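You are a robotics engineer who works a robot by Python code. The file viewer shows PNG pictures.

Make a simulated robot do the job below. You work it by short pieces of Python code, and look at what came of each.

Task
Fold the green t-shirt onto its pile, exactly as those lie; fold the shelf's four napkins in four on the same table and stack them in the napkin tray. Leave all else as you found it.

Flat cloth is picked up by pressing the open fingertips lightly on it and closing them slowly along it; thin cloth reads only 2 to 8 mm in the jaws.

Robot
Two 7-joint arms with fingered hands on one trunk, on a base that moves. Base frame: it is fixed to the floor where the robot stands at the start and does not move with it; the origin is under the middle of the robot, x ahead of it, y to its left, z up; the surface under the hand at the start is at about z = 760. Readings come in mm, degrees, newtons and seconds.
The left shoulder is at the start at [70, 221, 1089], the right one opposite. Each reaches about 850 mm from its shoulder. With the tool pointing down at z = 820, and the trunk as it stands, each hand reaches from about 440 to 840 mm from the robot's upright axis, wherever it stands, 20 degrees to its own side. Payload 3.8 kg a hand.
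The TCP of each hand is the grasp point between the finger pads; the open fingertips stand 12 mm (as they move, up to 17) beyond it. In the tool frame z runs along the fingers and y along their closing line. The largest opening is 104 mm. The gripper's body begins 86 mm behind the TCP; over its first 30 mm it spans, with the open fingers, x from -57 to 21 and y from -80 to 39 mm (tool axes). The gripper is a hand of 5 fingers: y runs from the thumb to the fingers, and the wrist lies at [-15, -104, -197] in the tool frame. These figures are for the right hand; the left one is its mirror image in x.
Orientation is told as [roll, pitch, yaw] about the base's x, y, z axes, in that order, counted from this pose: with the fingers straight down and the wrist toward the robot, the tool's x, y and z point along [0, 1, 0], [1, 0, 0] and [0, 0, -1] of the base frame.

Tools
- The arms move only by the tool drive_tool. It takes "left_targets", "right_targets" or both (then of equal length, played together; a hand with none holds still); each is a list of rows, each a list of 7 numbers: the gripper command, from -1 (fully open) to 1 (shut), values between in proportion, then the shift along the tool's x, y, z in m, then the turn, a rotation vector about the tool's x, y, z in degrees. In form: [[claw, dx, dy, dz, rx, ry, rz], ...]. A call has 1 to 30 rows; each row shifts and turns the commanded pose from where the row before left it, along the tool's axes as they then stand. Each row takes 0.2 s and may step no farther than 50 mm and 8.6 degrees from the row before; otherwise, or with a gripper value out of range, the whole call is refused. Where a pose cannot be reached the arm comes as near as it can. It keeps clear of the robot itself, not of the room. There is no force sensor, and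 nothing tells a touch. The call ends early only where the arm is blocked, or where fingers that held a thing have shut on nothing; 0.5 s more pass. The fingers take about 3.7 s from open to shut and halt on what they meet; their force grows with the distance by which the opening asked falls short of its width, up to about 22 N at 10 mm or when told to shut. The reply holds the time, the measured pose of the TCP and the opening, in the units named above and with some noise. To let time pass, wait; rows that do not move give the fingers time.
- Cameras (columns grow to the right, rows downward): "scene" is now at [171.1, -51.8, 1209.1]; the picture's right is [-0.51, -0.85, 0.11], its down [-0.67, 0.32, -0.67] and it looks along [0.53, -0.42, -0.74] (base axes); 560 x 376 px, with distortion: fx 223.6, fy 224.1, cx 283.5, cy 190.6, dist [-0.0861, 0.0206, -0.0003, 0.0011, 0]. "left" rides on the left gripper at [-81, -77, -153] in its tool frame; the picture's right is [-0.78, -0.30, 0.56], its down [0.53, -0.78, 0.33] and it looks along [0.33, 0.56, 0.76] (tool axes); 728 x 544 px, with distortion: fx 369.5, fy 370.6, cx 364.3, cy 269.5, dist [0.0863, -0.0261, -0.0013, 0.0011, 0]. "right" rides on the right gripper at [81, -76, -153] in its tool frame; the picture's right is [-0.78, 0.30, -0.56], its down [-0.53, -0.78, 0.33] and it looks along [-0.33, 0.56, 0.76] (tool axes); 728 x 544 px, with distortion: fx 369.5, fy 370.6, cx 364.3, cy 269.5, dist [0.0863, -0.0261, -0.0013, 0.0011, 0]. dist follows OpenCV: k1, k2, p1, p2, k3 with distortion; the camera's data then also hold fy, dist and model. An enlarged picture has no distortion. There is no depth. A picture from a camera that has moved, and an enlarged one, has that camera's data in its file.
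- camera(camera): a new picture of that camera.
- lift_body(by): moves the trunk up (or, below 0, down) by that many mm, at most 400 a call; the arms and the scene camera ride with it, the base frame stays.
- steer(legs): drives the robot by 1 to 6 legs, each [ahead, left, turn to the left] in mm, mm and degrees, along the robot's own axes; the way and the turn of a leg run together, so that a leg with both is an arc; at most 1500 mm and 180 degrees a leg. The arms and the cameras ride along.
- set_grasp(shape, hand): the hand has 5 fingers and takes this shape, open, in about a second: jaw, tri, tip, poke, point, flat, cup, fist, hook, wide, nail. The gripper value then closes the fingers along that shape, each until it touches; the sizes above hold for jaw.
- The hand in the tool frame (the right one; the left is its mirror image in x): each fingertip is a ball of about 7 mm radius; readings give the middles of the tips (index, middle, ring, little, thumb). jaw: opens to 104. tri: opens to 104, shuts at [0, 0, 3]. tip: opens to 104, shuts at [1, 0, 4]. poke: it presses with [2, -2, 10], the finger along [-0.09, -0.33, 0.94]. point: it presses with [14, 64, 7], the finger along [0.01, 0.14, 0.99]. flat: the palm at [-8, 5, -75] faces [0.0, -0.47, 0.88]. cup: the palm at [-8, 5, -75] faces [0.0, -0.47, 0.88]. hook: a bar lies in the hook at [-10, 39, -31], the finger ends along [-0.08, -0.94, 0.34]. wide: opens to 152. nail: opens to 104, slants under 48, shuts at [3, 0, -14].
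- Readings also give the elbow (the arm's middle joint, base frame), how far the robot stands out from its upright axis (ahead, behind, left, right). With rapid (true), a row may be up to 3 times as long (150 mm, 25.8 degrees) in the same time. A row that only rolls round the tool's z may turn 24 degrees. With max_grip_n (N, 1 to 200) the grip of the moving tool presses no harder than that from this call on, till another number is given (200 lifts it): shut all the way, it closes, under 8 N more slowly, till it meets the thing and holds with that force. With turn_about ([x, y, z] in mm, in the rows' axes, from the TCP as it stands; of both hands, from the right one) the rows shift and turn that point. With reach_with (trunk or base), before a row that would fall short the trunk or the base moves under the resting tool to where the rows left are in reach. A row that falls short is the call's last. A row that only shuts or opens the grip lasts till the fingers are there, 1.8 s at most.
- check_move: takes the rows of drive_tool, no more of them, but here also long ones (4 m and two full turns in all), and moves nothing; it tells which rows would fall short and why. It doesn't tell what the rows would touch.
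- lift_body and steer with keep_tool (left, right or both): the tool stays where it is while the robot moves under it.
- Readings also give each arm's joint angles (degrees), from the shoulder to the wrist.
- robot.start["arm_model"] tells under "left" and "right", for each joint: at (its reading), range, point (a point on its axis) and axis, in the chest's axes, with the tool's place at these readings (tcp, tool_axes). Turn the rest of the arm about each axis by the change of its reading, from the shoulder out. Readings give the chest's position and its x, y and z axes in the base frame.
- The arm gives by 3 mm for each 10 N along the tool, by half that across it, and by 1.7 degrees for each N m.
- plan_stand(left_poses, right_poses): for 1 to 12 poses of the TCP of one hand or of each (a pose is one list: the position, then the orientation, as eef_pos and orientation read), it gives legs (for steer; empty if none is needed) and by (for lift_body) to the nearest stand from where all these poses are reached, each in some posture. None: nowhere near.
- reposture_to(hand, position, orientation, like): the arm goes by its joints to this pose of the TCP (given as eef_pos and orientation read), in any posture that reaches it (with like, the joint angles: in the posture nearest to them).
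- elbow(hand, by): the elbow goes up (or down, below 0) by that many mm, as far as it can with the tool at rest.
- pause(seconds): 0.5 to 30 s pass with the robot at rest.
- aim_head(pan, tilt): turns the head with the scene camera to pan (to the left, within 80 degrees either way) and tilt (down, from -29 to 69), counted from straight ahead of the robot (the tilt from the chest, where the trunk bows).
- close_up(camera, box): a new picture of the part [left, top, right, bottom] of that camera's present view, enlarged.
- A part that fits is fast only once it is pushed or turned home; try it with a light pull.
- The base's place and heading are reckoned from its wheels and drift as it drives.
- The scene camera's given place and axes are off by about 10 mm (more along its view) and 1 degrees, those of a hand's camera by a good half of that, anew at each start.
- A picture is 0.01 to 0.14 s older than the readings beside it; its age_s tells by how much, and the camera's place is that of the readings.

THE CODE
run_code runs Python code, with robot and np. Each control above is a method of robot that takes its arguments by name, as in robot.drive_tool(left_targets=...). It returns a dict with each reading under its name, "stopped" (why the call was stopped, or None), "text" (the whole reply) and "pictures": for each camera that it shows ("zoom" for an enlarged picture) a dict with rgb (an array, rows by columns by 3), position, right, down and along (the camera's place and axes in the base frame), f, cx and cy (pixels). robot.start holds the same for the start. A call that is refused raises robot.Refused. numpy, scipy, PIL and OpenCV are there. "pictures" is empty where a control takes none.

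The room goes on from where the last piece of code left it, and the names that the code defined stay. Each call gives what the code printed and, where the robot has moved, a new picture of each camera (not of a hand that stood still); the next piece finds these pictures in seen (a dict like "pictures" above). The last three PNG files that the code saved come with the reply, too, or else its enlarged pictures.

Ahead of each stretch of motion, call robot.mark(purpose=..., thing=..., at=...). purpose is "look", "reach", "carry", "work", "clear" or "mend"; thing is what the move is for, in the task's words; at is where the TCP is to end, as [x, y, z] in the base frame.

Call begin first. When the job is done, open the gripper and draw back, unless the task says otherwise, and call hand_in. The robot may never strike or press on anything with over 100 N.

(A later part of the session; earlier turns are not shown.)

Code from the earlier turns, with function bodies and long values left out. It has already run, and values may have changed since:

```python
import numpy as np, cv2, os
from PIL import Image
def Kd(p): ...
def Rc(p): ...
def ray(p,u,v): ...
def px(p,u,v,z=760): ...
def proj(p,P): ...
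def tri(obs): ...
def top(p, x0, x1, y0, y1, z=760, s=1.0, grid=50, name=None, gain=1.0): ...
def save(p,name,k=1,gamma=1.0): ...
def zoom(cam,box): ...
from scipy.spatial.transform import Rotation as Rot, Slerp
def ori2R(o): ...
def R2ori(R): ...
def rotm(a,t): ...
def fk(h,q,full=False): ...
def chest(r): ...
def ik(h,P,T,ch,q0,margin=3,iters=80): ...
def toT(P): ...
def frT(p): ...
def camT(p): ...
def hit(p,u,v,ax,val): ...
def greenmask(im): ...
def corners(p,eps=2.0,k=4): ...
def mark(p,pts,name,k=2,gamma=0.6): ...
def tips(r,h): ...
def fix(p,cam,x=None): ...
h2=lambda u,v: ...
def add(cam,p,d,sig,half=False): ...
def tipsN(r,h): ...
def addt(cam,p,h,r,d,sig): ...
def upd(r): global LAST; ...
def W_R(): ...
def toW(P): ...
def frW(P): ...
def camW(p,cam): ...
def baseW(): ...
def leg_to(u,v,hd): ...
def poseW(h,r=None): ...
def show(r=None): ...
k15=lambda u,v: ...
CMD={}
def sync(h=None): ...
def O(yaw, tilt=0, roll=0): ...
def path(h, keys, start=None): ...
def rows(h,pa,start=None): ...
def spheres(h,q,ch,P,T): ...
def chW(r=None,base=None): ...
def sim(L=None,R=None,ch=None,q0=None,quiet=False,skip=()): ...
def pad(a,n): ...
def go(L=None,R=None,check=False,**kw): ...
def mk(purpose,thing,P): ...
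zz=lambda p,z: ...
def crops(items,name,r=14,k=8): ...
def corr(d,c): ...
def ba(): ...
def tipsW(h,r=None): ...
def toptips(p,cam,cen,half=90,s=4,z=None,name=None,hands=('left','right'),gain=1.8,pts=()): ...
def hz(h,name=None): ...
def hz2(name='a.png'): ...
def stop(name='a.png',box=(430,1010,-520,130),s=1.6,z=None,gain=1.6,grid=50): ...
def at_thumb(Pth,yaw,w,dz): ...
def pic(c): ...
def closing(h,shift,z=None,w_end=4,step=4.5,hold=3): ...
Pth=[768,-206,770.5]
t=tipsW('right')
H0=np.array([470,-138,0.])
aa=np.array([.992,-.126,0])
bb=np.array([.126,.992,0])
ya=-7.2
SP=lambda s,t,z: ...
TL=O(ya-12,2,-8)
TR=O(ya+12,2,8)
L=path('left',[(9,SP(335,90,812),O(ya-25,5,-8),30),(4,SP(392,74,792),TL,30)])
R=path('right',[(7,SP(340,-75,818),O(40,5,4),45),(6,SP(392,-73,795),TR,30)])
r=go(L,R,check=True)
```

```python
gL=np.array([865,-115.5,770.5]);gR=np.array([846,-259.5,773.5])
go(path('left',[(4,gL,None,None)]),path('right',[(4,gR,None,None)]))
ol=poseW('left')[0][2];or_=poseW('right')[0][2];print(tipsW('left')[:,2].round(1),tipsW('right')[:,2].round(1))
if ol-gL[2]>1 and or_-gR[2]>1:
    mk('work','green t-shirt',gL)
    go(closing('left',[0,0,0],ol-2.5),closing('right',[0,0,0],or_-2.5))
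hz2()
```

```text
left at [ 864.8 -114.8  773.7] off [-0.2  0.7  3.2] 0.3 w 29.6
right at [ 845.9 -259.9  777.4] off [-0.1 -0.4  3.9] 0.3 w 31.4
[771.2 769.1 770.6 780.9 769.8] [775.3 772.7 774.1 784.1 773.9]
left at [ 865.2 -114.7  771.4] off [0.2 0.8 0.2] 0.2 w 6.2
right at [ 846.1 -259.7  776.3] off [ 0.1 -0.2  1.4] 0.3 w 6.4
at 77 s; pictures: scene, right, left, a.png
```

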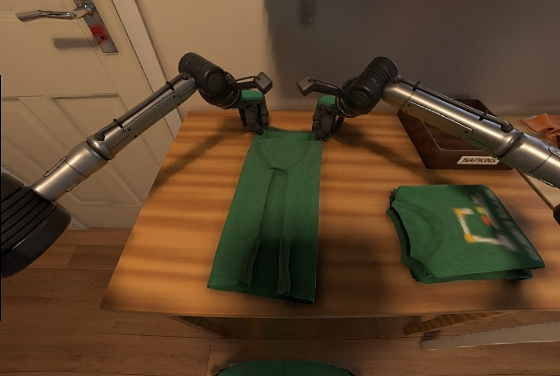

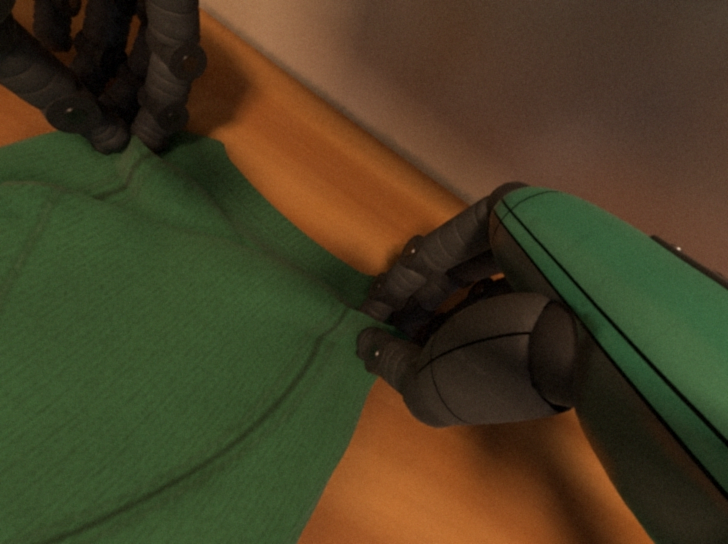

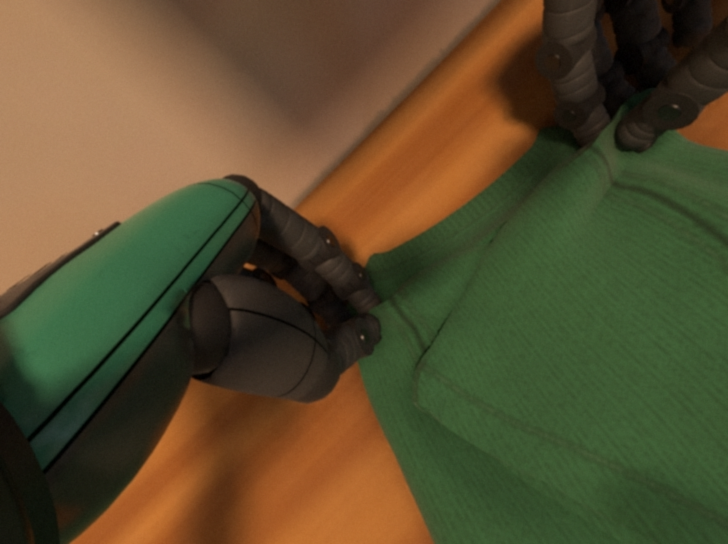

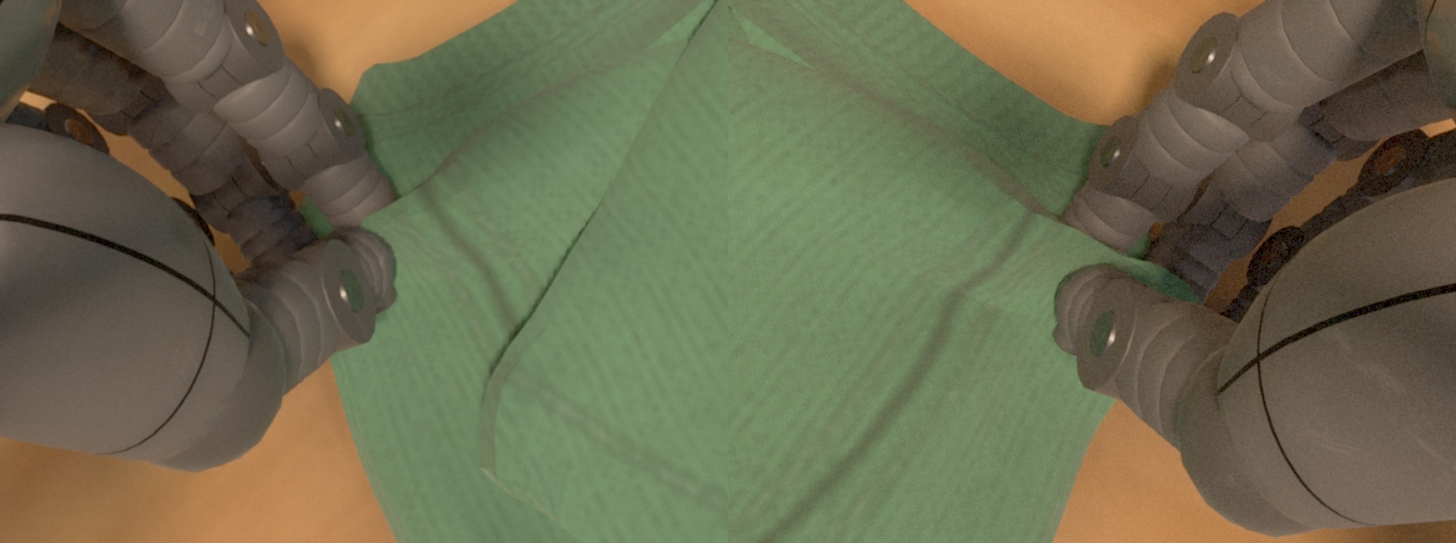

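```python
pL=CMD['left'][0].copy();pR=CMD['right'][0].copy()
def both(keys):
    L=path('left',[(n,zz(pL+aa*d,z),O(ya-12,t,-8),None) for n,d,z,t in keys]);R=path('right',[(n,zz(pR+aa*d,z+3.5),O(ya+12,t,8),None) for n,d,z,t in keys]);return L,R
L,R=both([(3,-12,812,8),(4,-60,865,18),(4,-130,895,20)])
sim(L,R)
mk('work','green t-shirt',L[-1][0])
go(L,R);stop('a.png',box=(430,950,-330,0),s=2);save(zoom('scene',[180,60,380,320]),'b.png',2,0.6)
```

```text
ik {'left': (np.float64(0.2), 0), 'right': (np.float64(0.2), 2)} near {'arms': (17, 0, 'hand10', 'hand10')} {'left': [77, 52, -52, 124, 46, -64, 49], 'right': [94, 51, -71, 130, 37, -76, 75]}
left at [736.  -98.5 894.1] off [-0.   0.7 -0.9] 0.2 w 3.2
right at [ 717.6 -243.6  897.9] off [ 0.5 -0.5 -0.6] 0.5 w 2.4
at 81 s; pictures: scene, right, left, a.png, b.png
```

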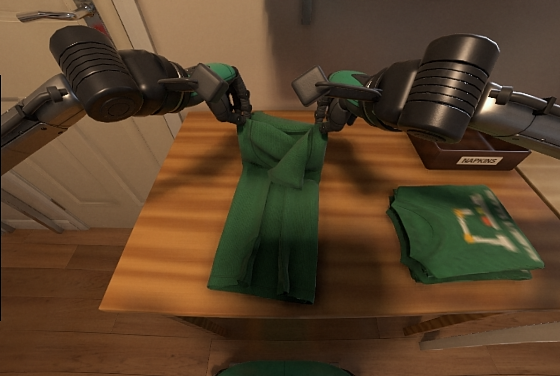

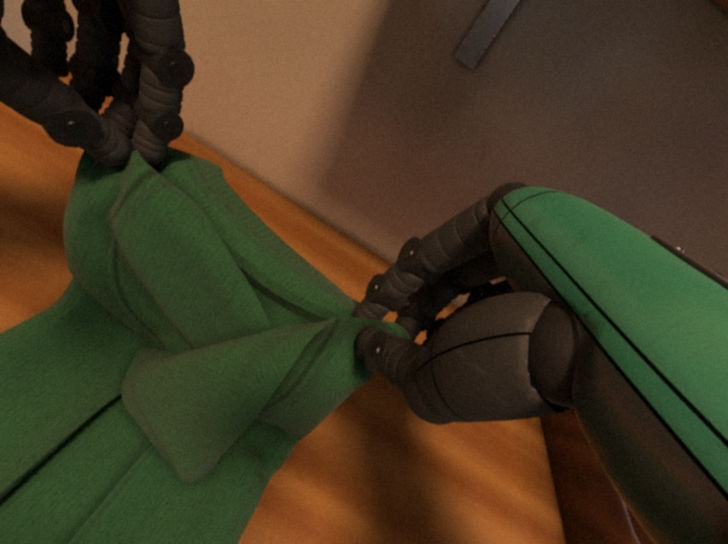

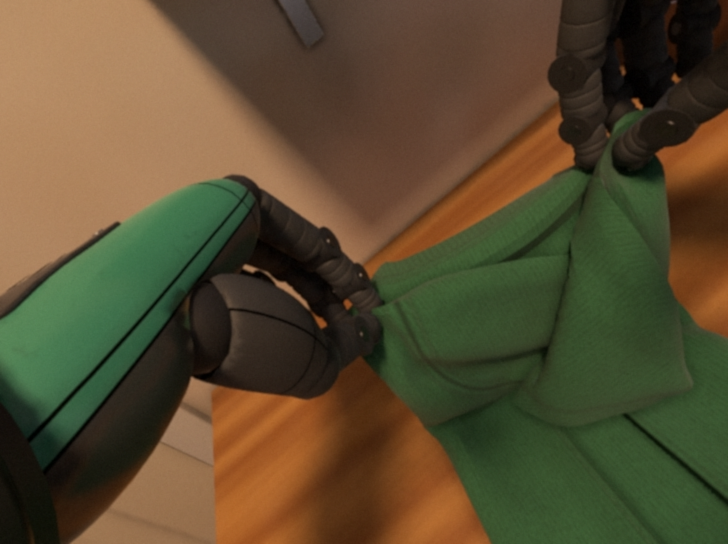

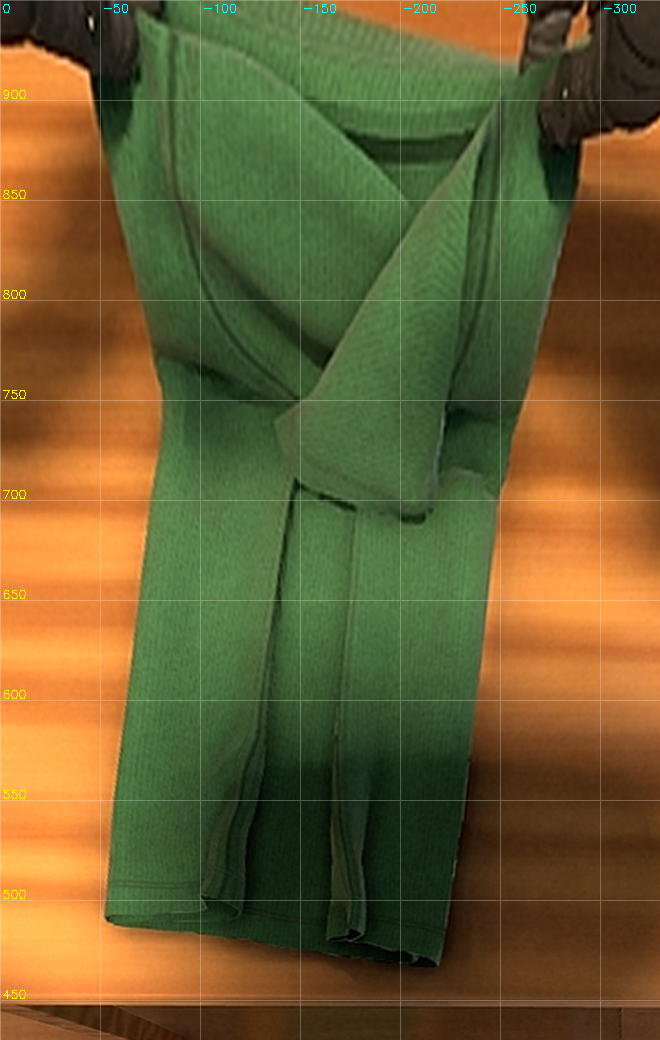

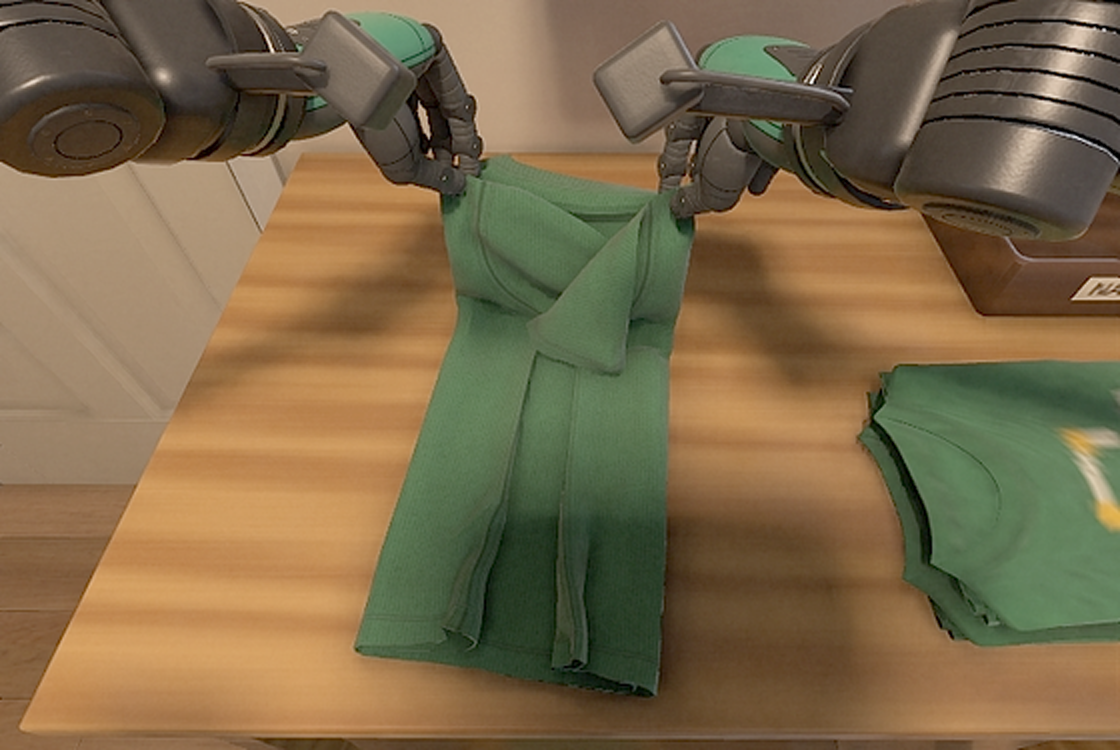

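```python
cl=camW(pic('left'),'left');cr=camW(pic('right'),'right');cs=camW(zoom('scene',[180,60,380,320]),'scene')
def SS(P): d=np.array(P)-H0;return np.array([d@aa,d@bb,P[2]]).round(0)
for nm,o in (('tip',[(cl,694,386),(cr,190,481),(cs,*h2(623,373))]),('low',[(cl,518,400),(cr,135,352),(cs,*h2(529,324))]),('hemL',None)):
    if o: X,e=tri(o);print(nm,X,SS(X),e)
print(SS(px(cs,*h2(356,652),762)),SS(px(cs,*h2(658,696),762)),SS(CMD['left'][0]),SS(CMD['right'][0]))
save(zoom('right',[40,140,420,520]),'a.png',1.5,0.55);save(zoom('left',[360,140,728,480]),'b.png',1.5,0.55)
```

```text
tip [ 673.9 -208.5  781.2] [211. -44. 781.] [3.1, 4.6, 2.8]
low [ 721.4 -140.6  783.2] [250.  29. 783.] [1.5, 3.3, 1.9]
[  9.  86. 762.] [  8. -82. 762.] [259.  72. 895.] [258. -73. 899.]
at 81 s; pictures: a.png, b.png
```

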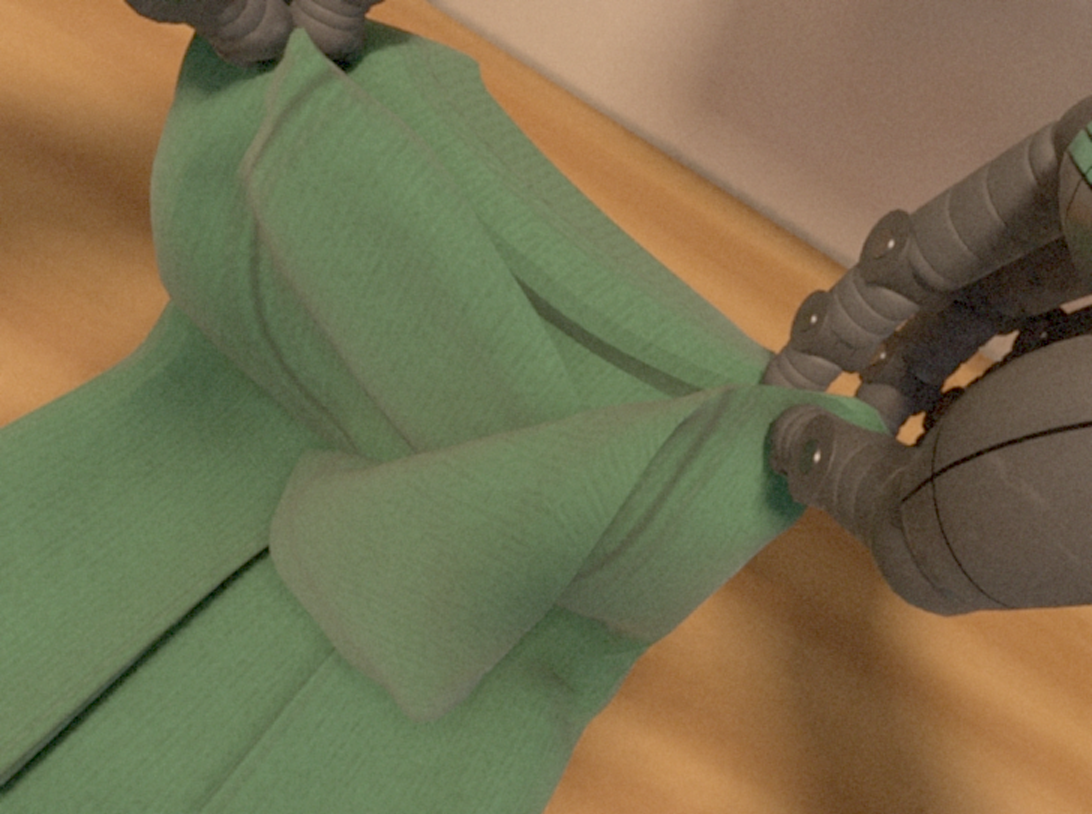

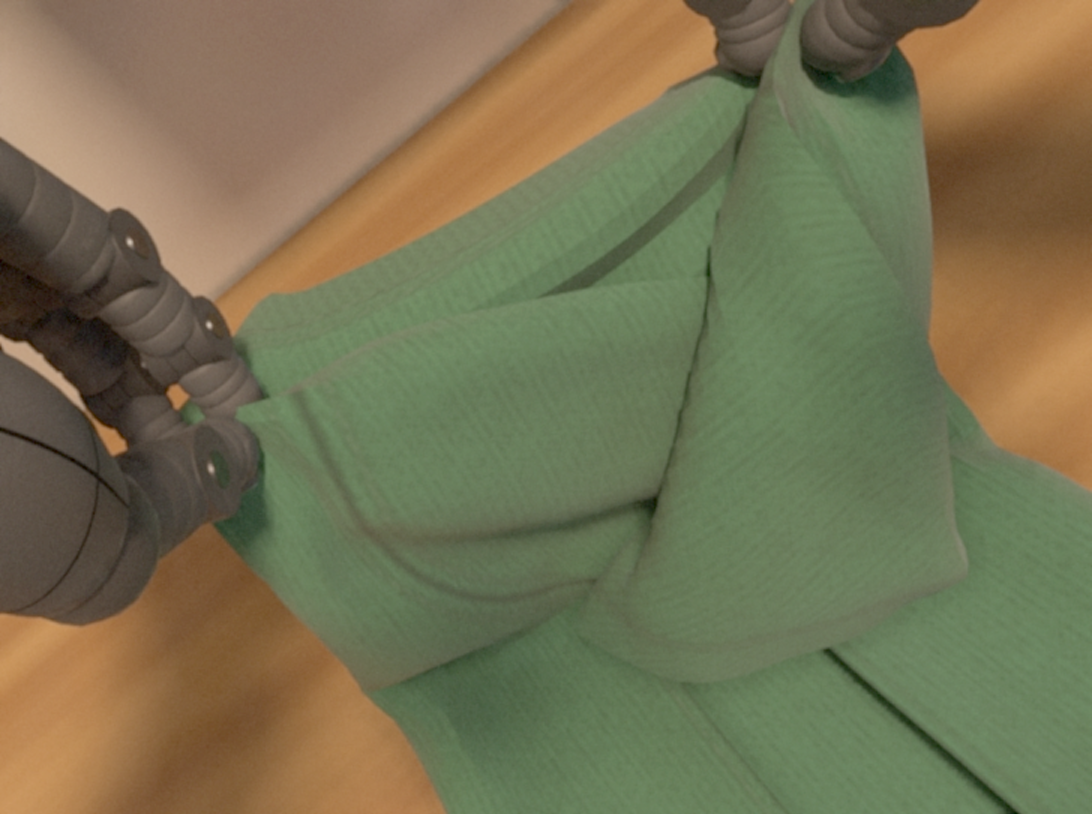

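```python
def steer_to(u,v,hd,via=None):
    b0=baseW();rel={}
    Rb=lambda b:Rot.from_euler('z',b[2],degrees=True).as_matrix()
    for h in CMD: rel[h]=(Rb(b0).T@(CMD[h][0]-[b0[0],b0[1],0]),Rb(b0).T@CMD[h][1])
    r=upd(robot.steer(legs=[leg_to(u,v,hd)]));b=baseW()
    for h in CMD: CMD[h][0]=Rb(b)@rel[h][0]+[b[0],b[1],0];CMD[h][1]=Rb(b)@rel[h][1]
    print('base',b.round(1),{h:(poseW(h)[0]-CMD[h][0]).round(1).tolist() for h in CMD})
    return r
mk('work','green t-shirt',SP(70,73,800))
b=baseW();steer_to(b[0]-112,b[1]+14,b[2])
L=path('left',[(4,SP(95,73,850),O(ya-12,12,-8),None),(3,SP(72,73,812),O(ya-12,8,-8),None)])
R=path('right',[(4,SP(95,-73,853),O(ya+12,12,8),None),(3,SP(72,-73,815),O(ya+12,8,8),None)])
sim(L,R);go(L,R);stop('a.png',box=(430,780,-330,0),s=2.5,z=770);save(zoom('scene',[200,100,380,270]),'b.png',2,0.6)
```

```text
base [  48.7 -158.3   -0.2] {'left': [-0.9, 2.5, 0.5], 'right': [-1.3, 2.1, 0.8]}
ik {'left': (np.float64(0.3), 0), 'right': (np.float64(0.3), 0)} near {'arms': (22, 6, 'hand10', 'hand10')} {'left': [70, 58, -57, 133, 46, -68, 54], 'right': [88, 52, -76, 137, 38, -80, 81]}
left at [551.4 -72.7 811.7] off [ 0.8  2.  -0.3] 0.1 w 3.2
right at [ 532.5 -217.3  815.1] off [0.3 2.2 0.1] 0.5 w 2.2
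at 84 s; pictures: scene, right, left, a.png, b.png
```

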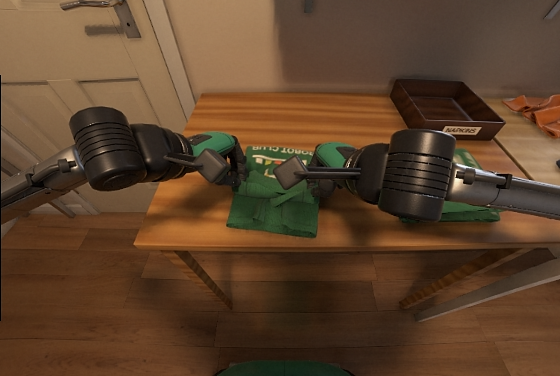

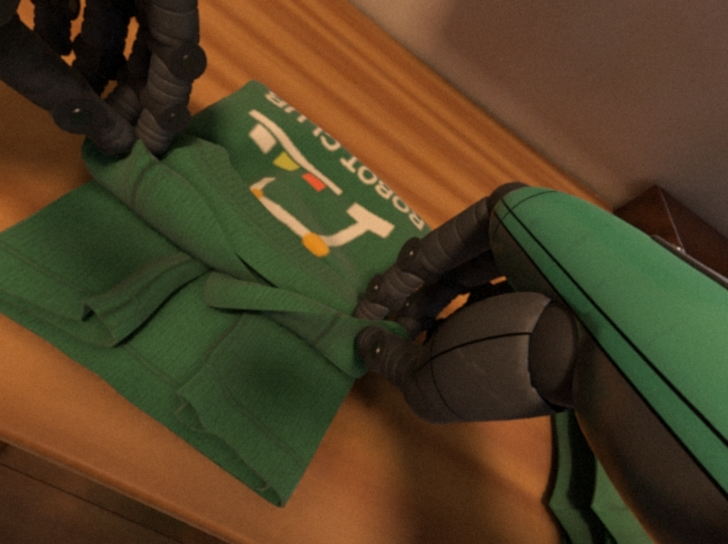

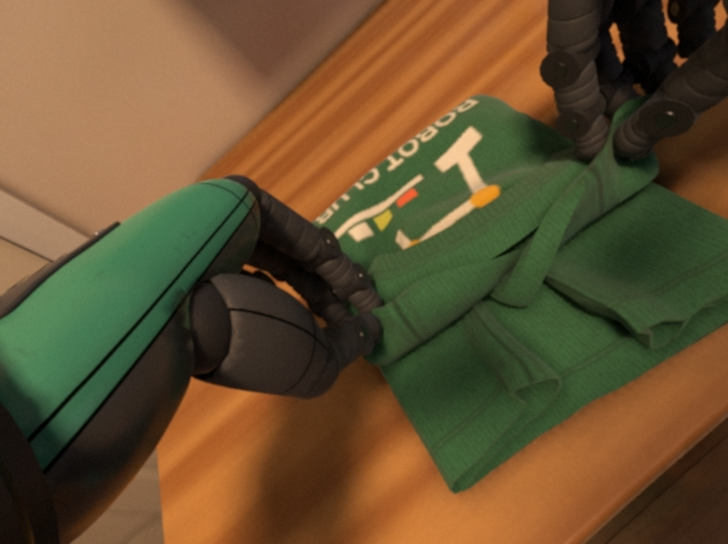

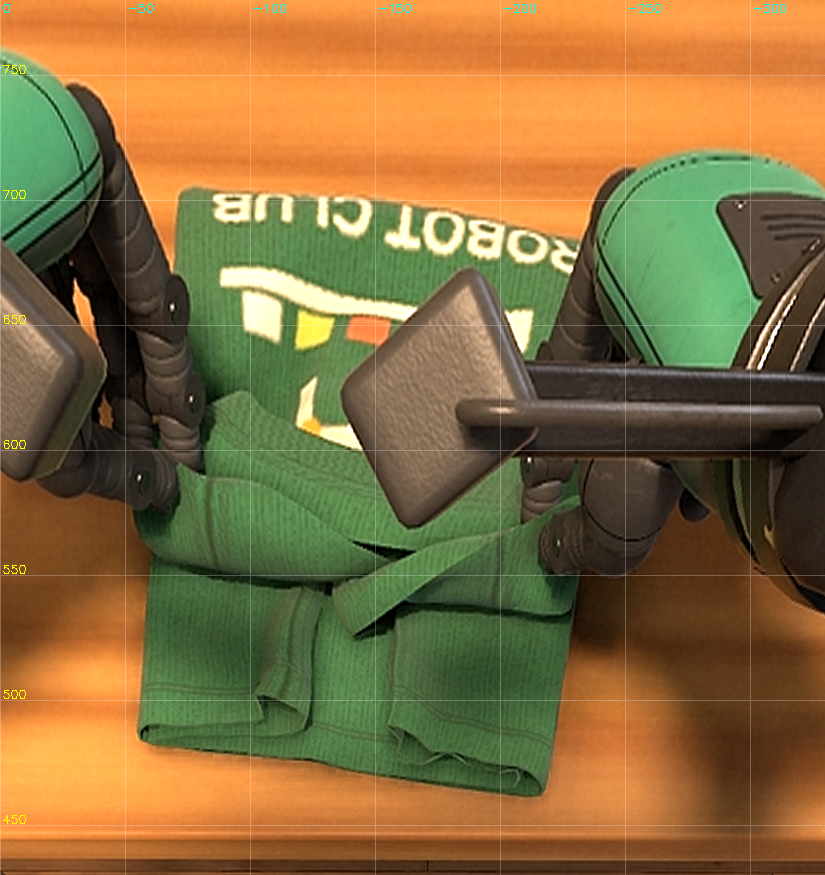

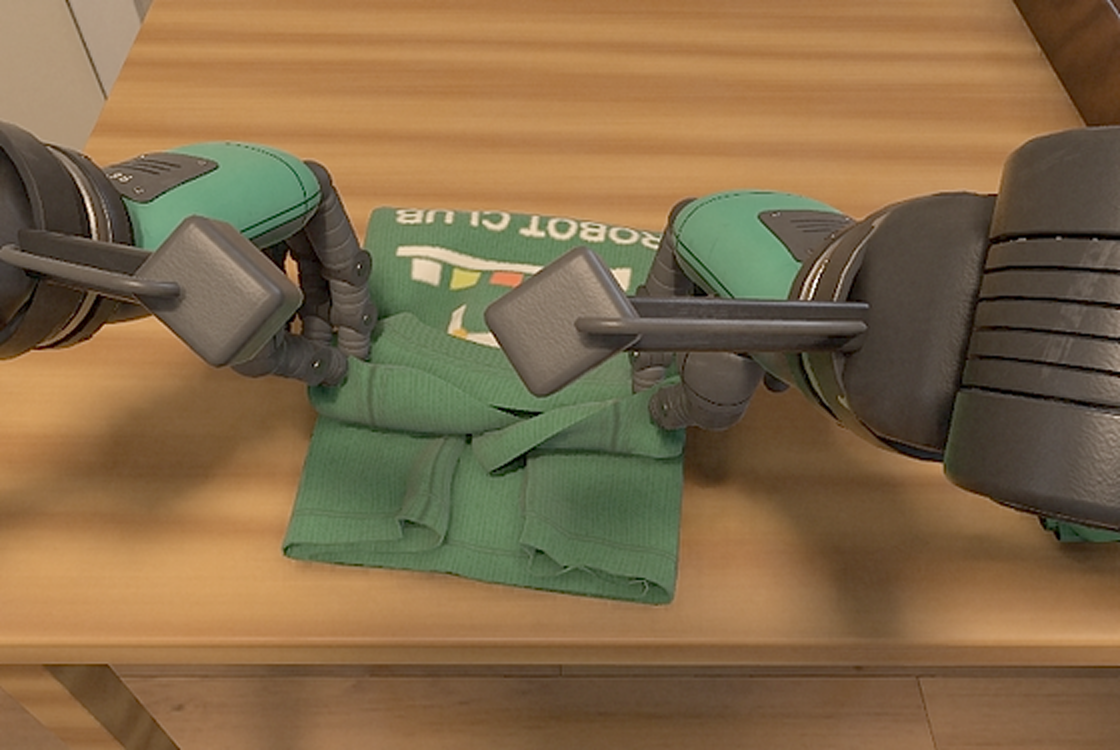

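```python
L=path('left',[(4,SP(50,73,790),O(ya-12,8,-8),None)]);R=path('right',[(4,SP(50,-73,793),O(ya+12,8,8),None)])
L+=path('left',[(4,SP(48,73,790),None,22),(4,SP(60,76,835),None,36)],start=L[-1]);R+=path('right',[(4,SP(48,-73,793),None,22),(4,SP(60,-76,838),None,36)],start=R[-1])
sim(L,R);go(L[:4],R[:4]);mk('clear','green t-shirt',L[-1][0]);go(L[4:],R[4:]);stop('a.png',box=(430,780,-330,0),s=2.5,z=775)
a=toptips(pic('left'),'left',(590,-150),half=150,s=2.4,z=775);b=toptips(pic('right'),'right',(590,-150),half=150,s=2.4,z=775)
Image.fromarray(np.hstack([a,b])).save('b.png')
```

```text
ik {'left': (np.float64(0.3), 9), 'right': (np.float64(0.3), 7)} near {'arms': (22, 0, 'hand10', 'hand10')} {'left': [71, 60, -54, 136, 50, -70, 54], 'right': [90, 52, -74, 140, 41, -84, 81]}
left at [528.8 -70.  790.3] off [0.  1.9 0.3] 0.2 w 3.2
right at [ 510.5 -214.4  793.2] off [0.1 2.3 0.2] 0.5 w 2.2
left at [539.5 -68.6 834.6] off [ 0.4  1.6 -0.4] 0.1 w 35.6
right at [ 519.  -218.2  838.2] off [-1.   2.8  0.2] 0.5 w 34.2
at 90 s; pictures: scene, right, left, a.png, b.png
```

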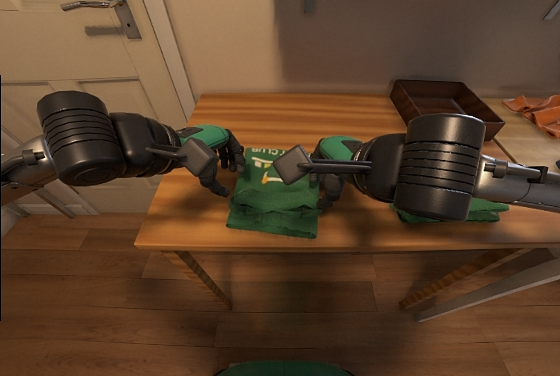

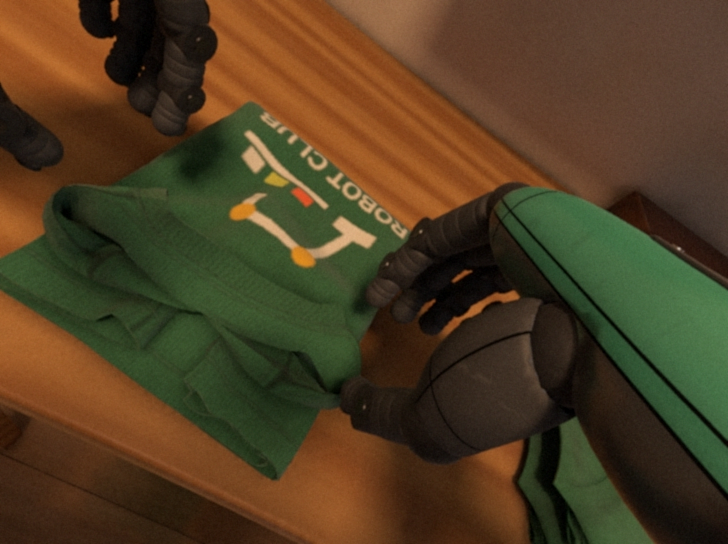

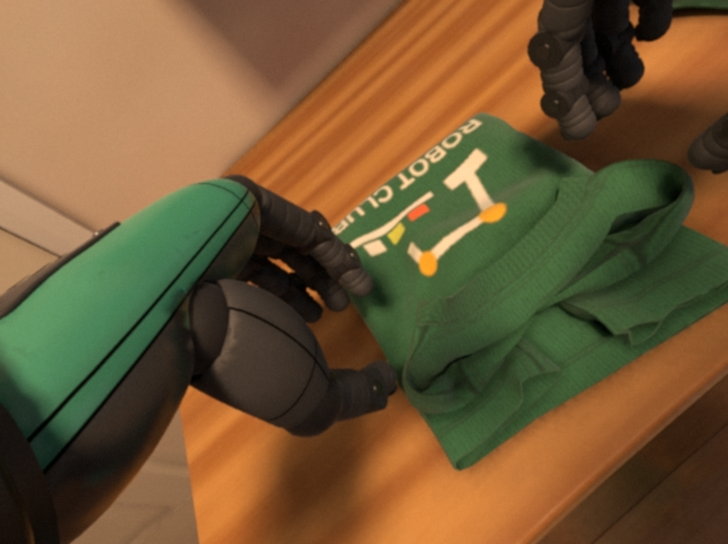

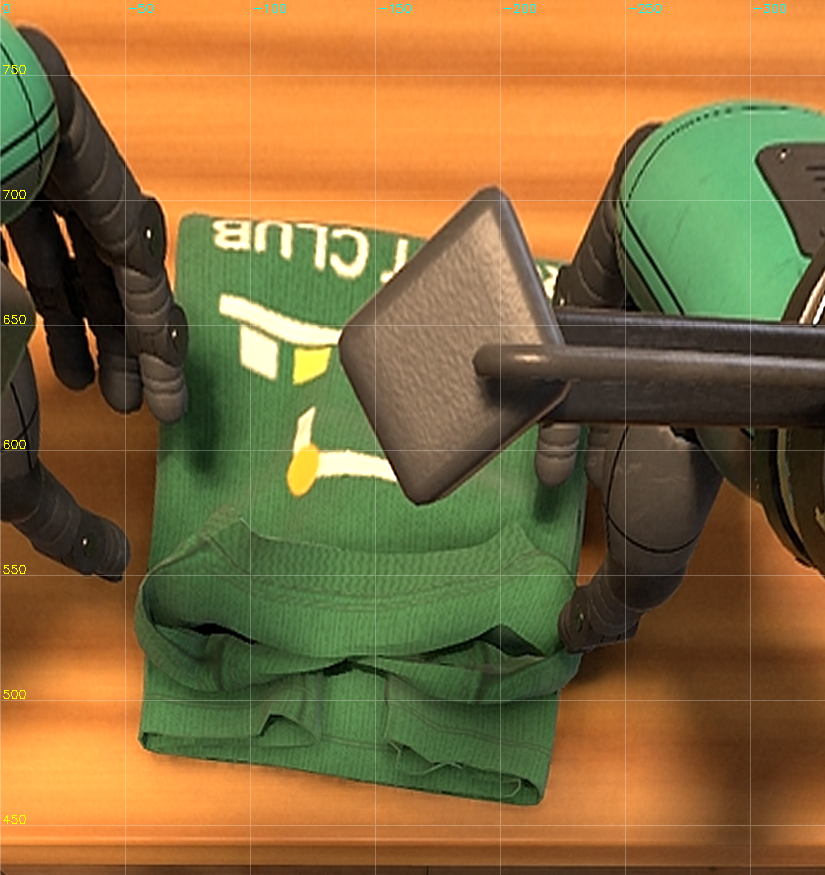

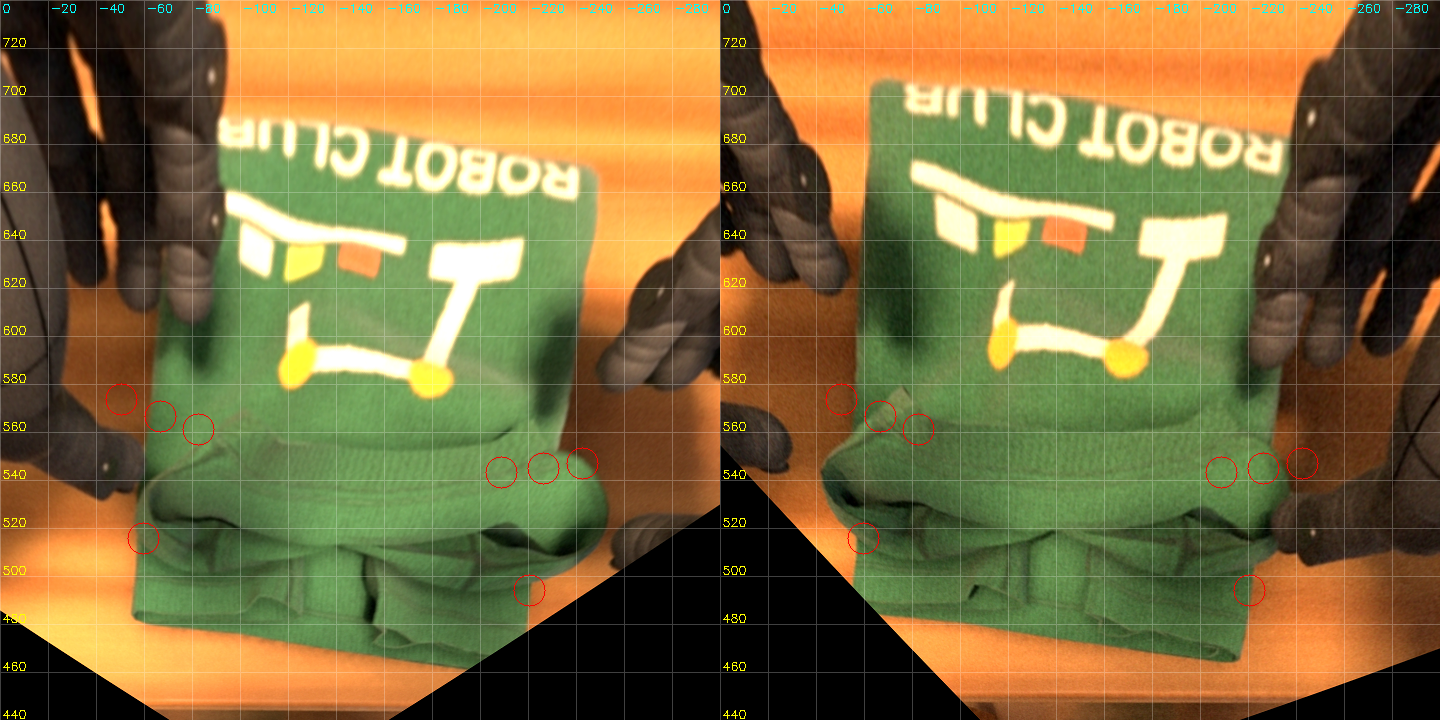

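```python
sync();CMD['left'][2]=36;CMD['right'][2]=36
TL=O(ya-12,-6,-7);TR=O(ya+12,-6,7)
L=path('left',[(6,SP(190,75,825),TL,32),(2,SP(202,75,803),None,32)]);R=path('right',[(6,SP(190,-61,828),TR,32),(2,SP(202,-61,806),None,32)])
sim(L,R);r=go(L,R,check=True)
if r['text'].startswith('every row'):
    mk('reach','green t-shirt',SP(202,75,775))
    go(L,R)
    a=toptips(pic('left'),'left',(670,-130),z=775);b=toptips(pic('right'),'right',(660,-190),z=775)
    Image.fromarray(np.hstack([a,b])).save('a.png');print(tipsW('left').round(1),tipsW('right').round(1))
```

```text
ik {'left': (np.float64(0.3), 6), 'right': (np.float64(0.3), 7)} near {'arms': (-12, 6, 'hand10', 'hand10')} {'left': [84, 34, -61, 91, 60, -76, 33], 'right': [92, 36, -73, 98, 57, -76, 57]}
every row is in reach
left fingertips at the last pose, as now bent (base frame): [[636.0, -310.0, 798.0], [646.0, -296.0, 796.0], [658.0, -283.0, 798.0], [670.0, -272.0, 808.0], [599.0, -274.0, 803.0]]
right fingertips at the last pose, as now bent (base frame): [[588.0, -413.0, 801.0], [585.0, -430.0, 798.0], [583.0, -446.0, 800.0], [581.0, -463.0, 810.0], [539.0, -408.0, 806.0]]
left at [679.7 -89.2 803.7] off [-0.2 -0.1  0.7] 0.4 w 32.6
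right at [ 663.6 -224.   805.9] off [ 0.9 -0.1 -0.1] 0.3 w 31.2
[[ 698.7 -102.6  797.7]
 [ 704.1  -86.7  796.5]
 [ 710.9  -70.6  798.3]
 [ 718.5  -56.2  807.4]
 [ 656.7  -81.4  803.3]] [[ 687.  -214.9  800.2]
 [ 686.8 -231.8  798. ]
 [ 689.4 -248.3  800.6]
 [ 693.6 -266.4  810.1]
 [ 639.3 -225.6  805.6]]
at 92 s; pictures: scene, right, left, a.png
```

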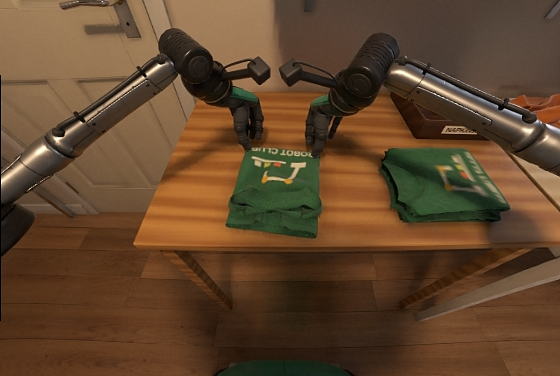

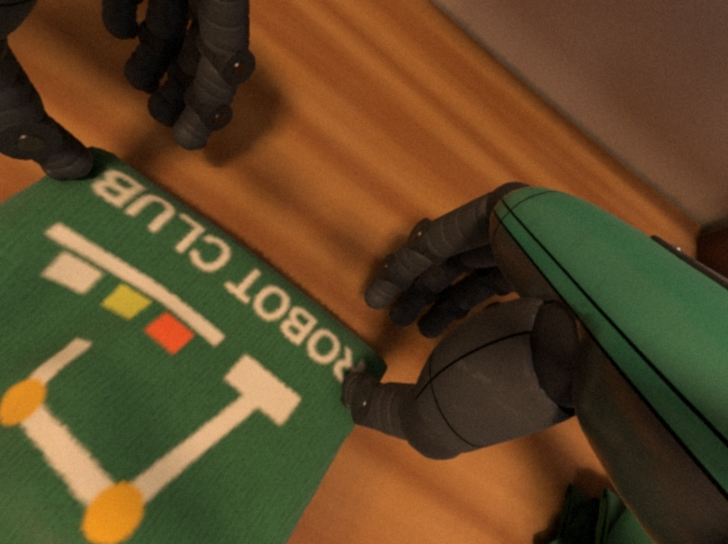

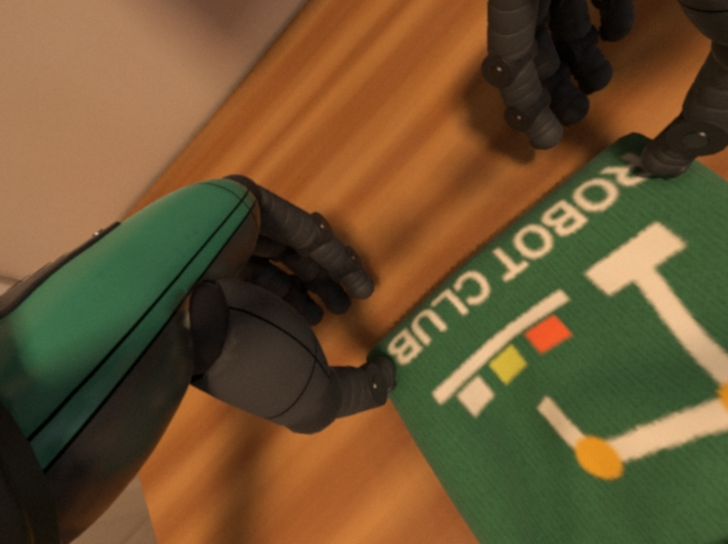

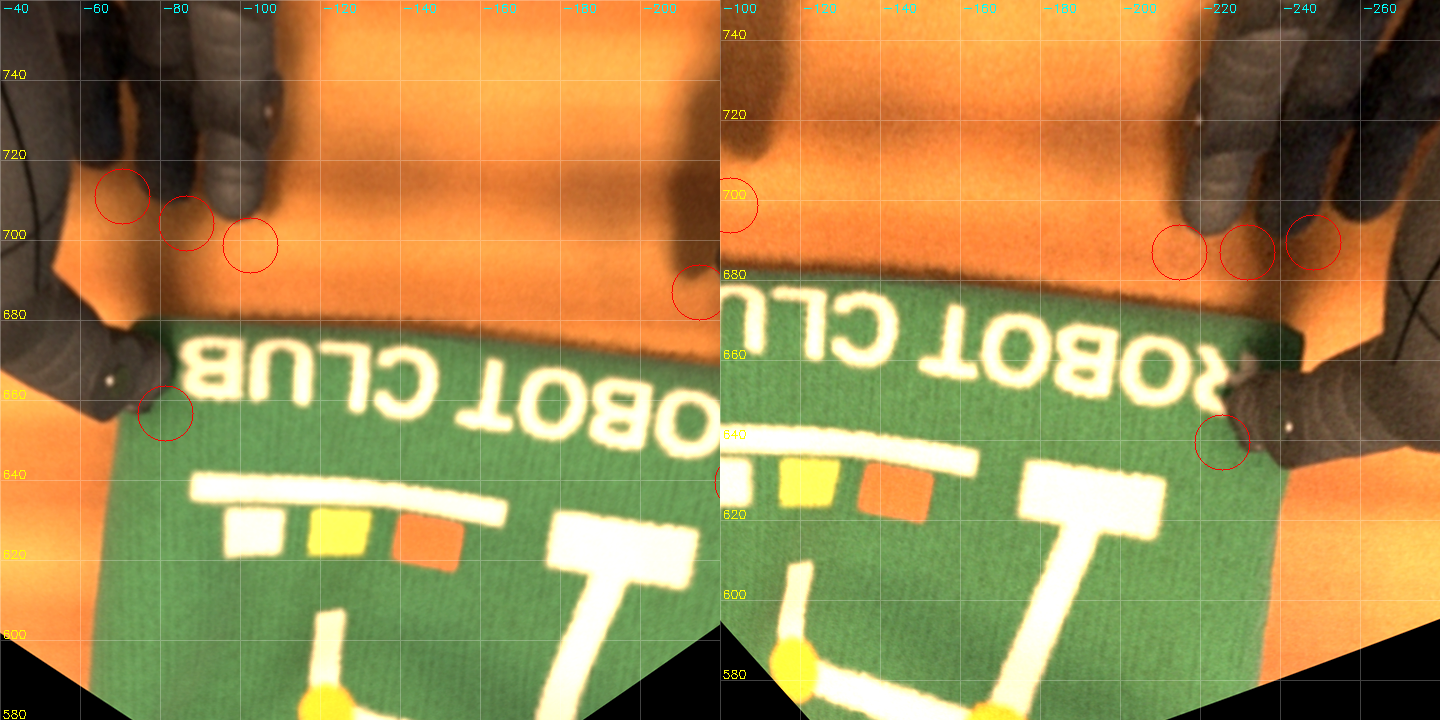

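```python
gL=np.array([670,-90,771.5]);gR=np.array([656,-224,775])
go(path('left',[(2,zz(gL,790),None,None),(3,gL,None,None)]),path('right',[(2,zz(gR,793),None,None),(3,gR,None,None)]))
print(tipsW('left')[:,2].round(1),tipsW('right')[:,2].round(1));hz2('a.png')
ol=poseW('left')[0][2];or_=poseW('right')[0][2]
if ol-gL[2]>0.8 and or_-gR[2]>0.8:
    mk('carry','green t-shirt',gL-aa*16)
    go(closing('left',-aa*16,ol-2.2,w_end=5,hold=4),closing('right',-aa*16,or_-2.2,w_end=5,hold=4));hz2('b.png')
```

```text
left at [669.8 -89.  773.4] off [-0.2  1.   1.9] 0.3 w 32.8
right at [ 656.5 -223.6  778.5] off [0.5 0.4 3.5] 0.4 w 31.8
[767.4 766.2 768.  777.  771.9] [772.8 770.6 773.2 782.7 778.4]
left at [654.4 -87.1 773.2] off [0.2 0.9 2. ] 0.3 w 7.6
right at [ 640.5 -221.8  779.1] off [0.4 0.2 2.8] 0.6 w 6.8
at 96 s; pictures: scene, right, left, a.png, b.png
```

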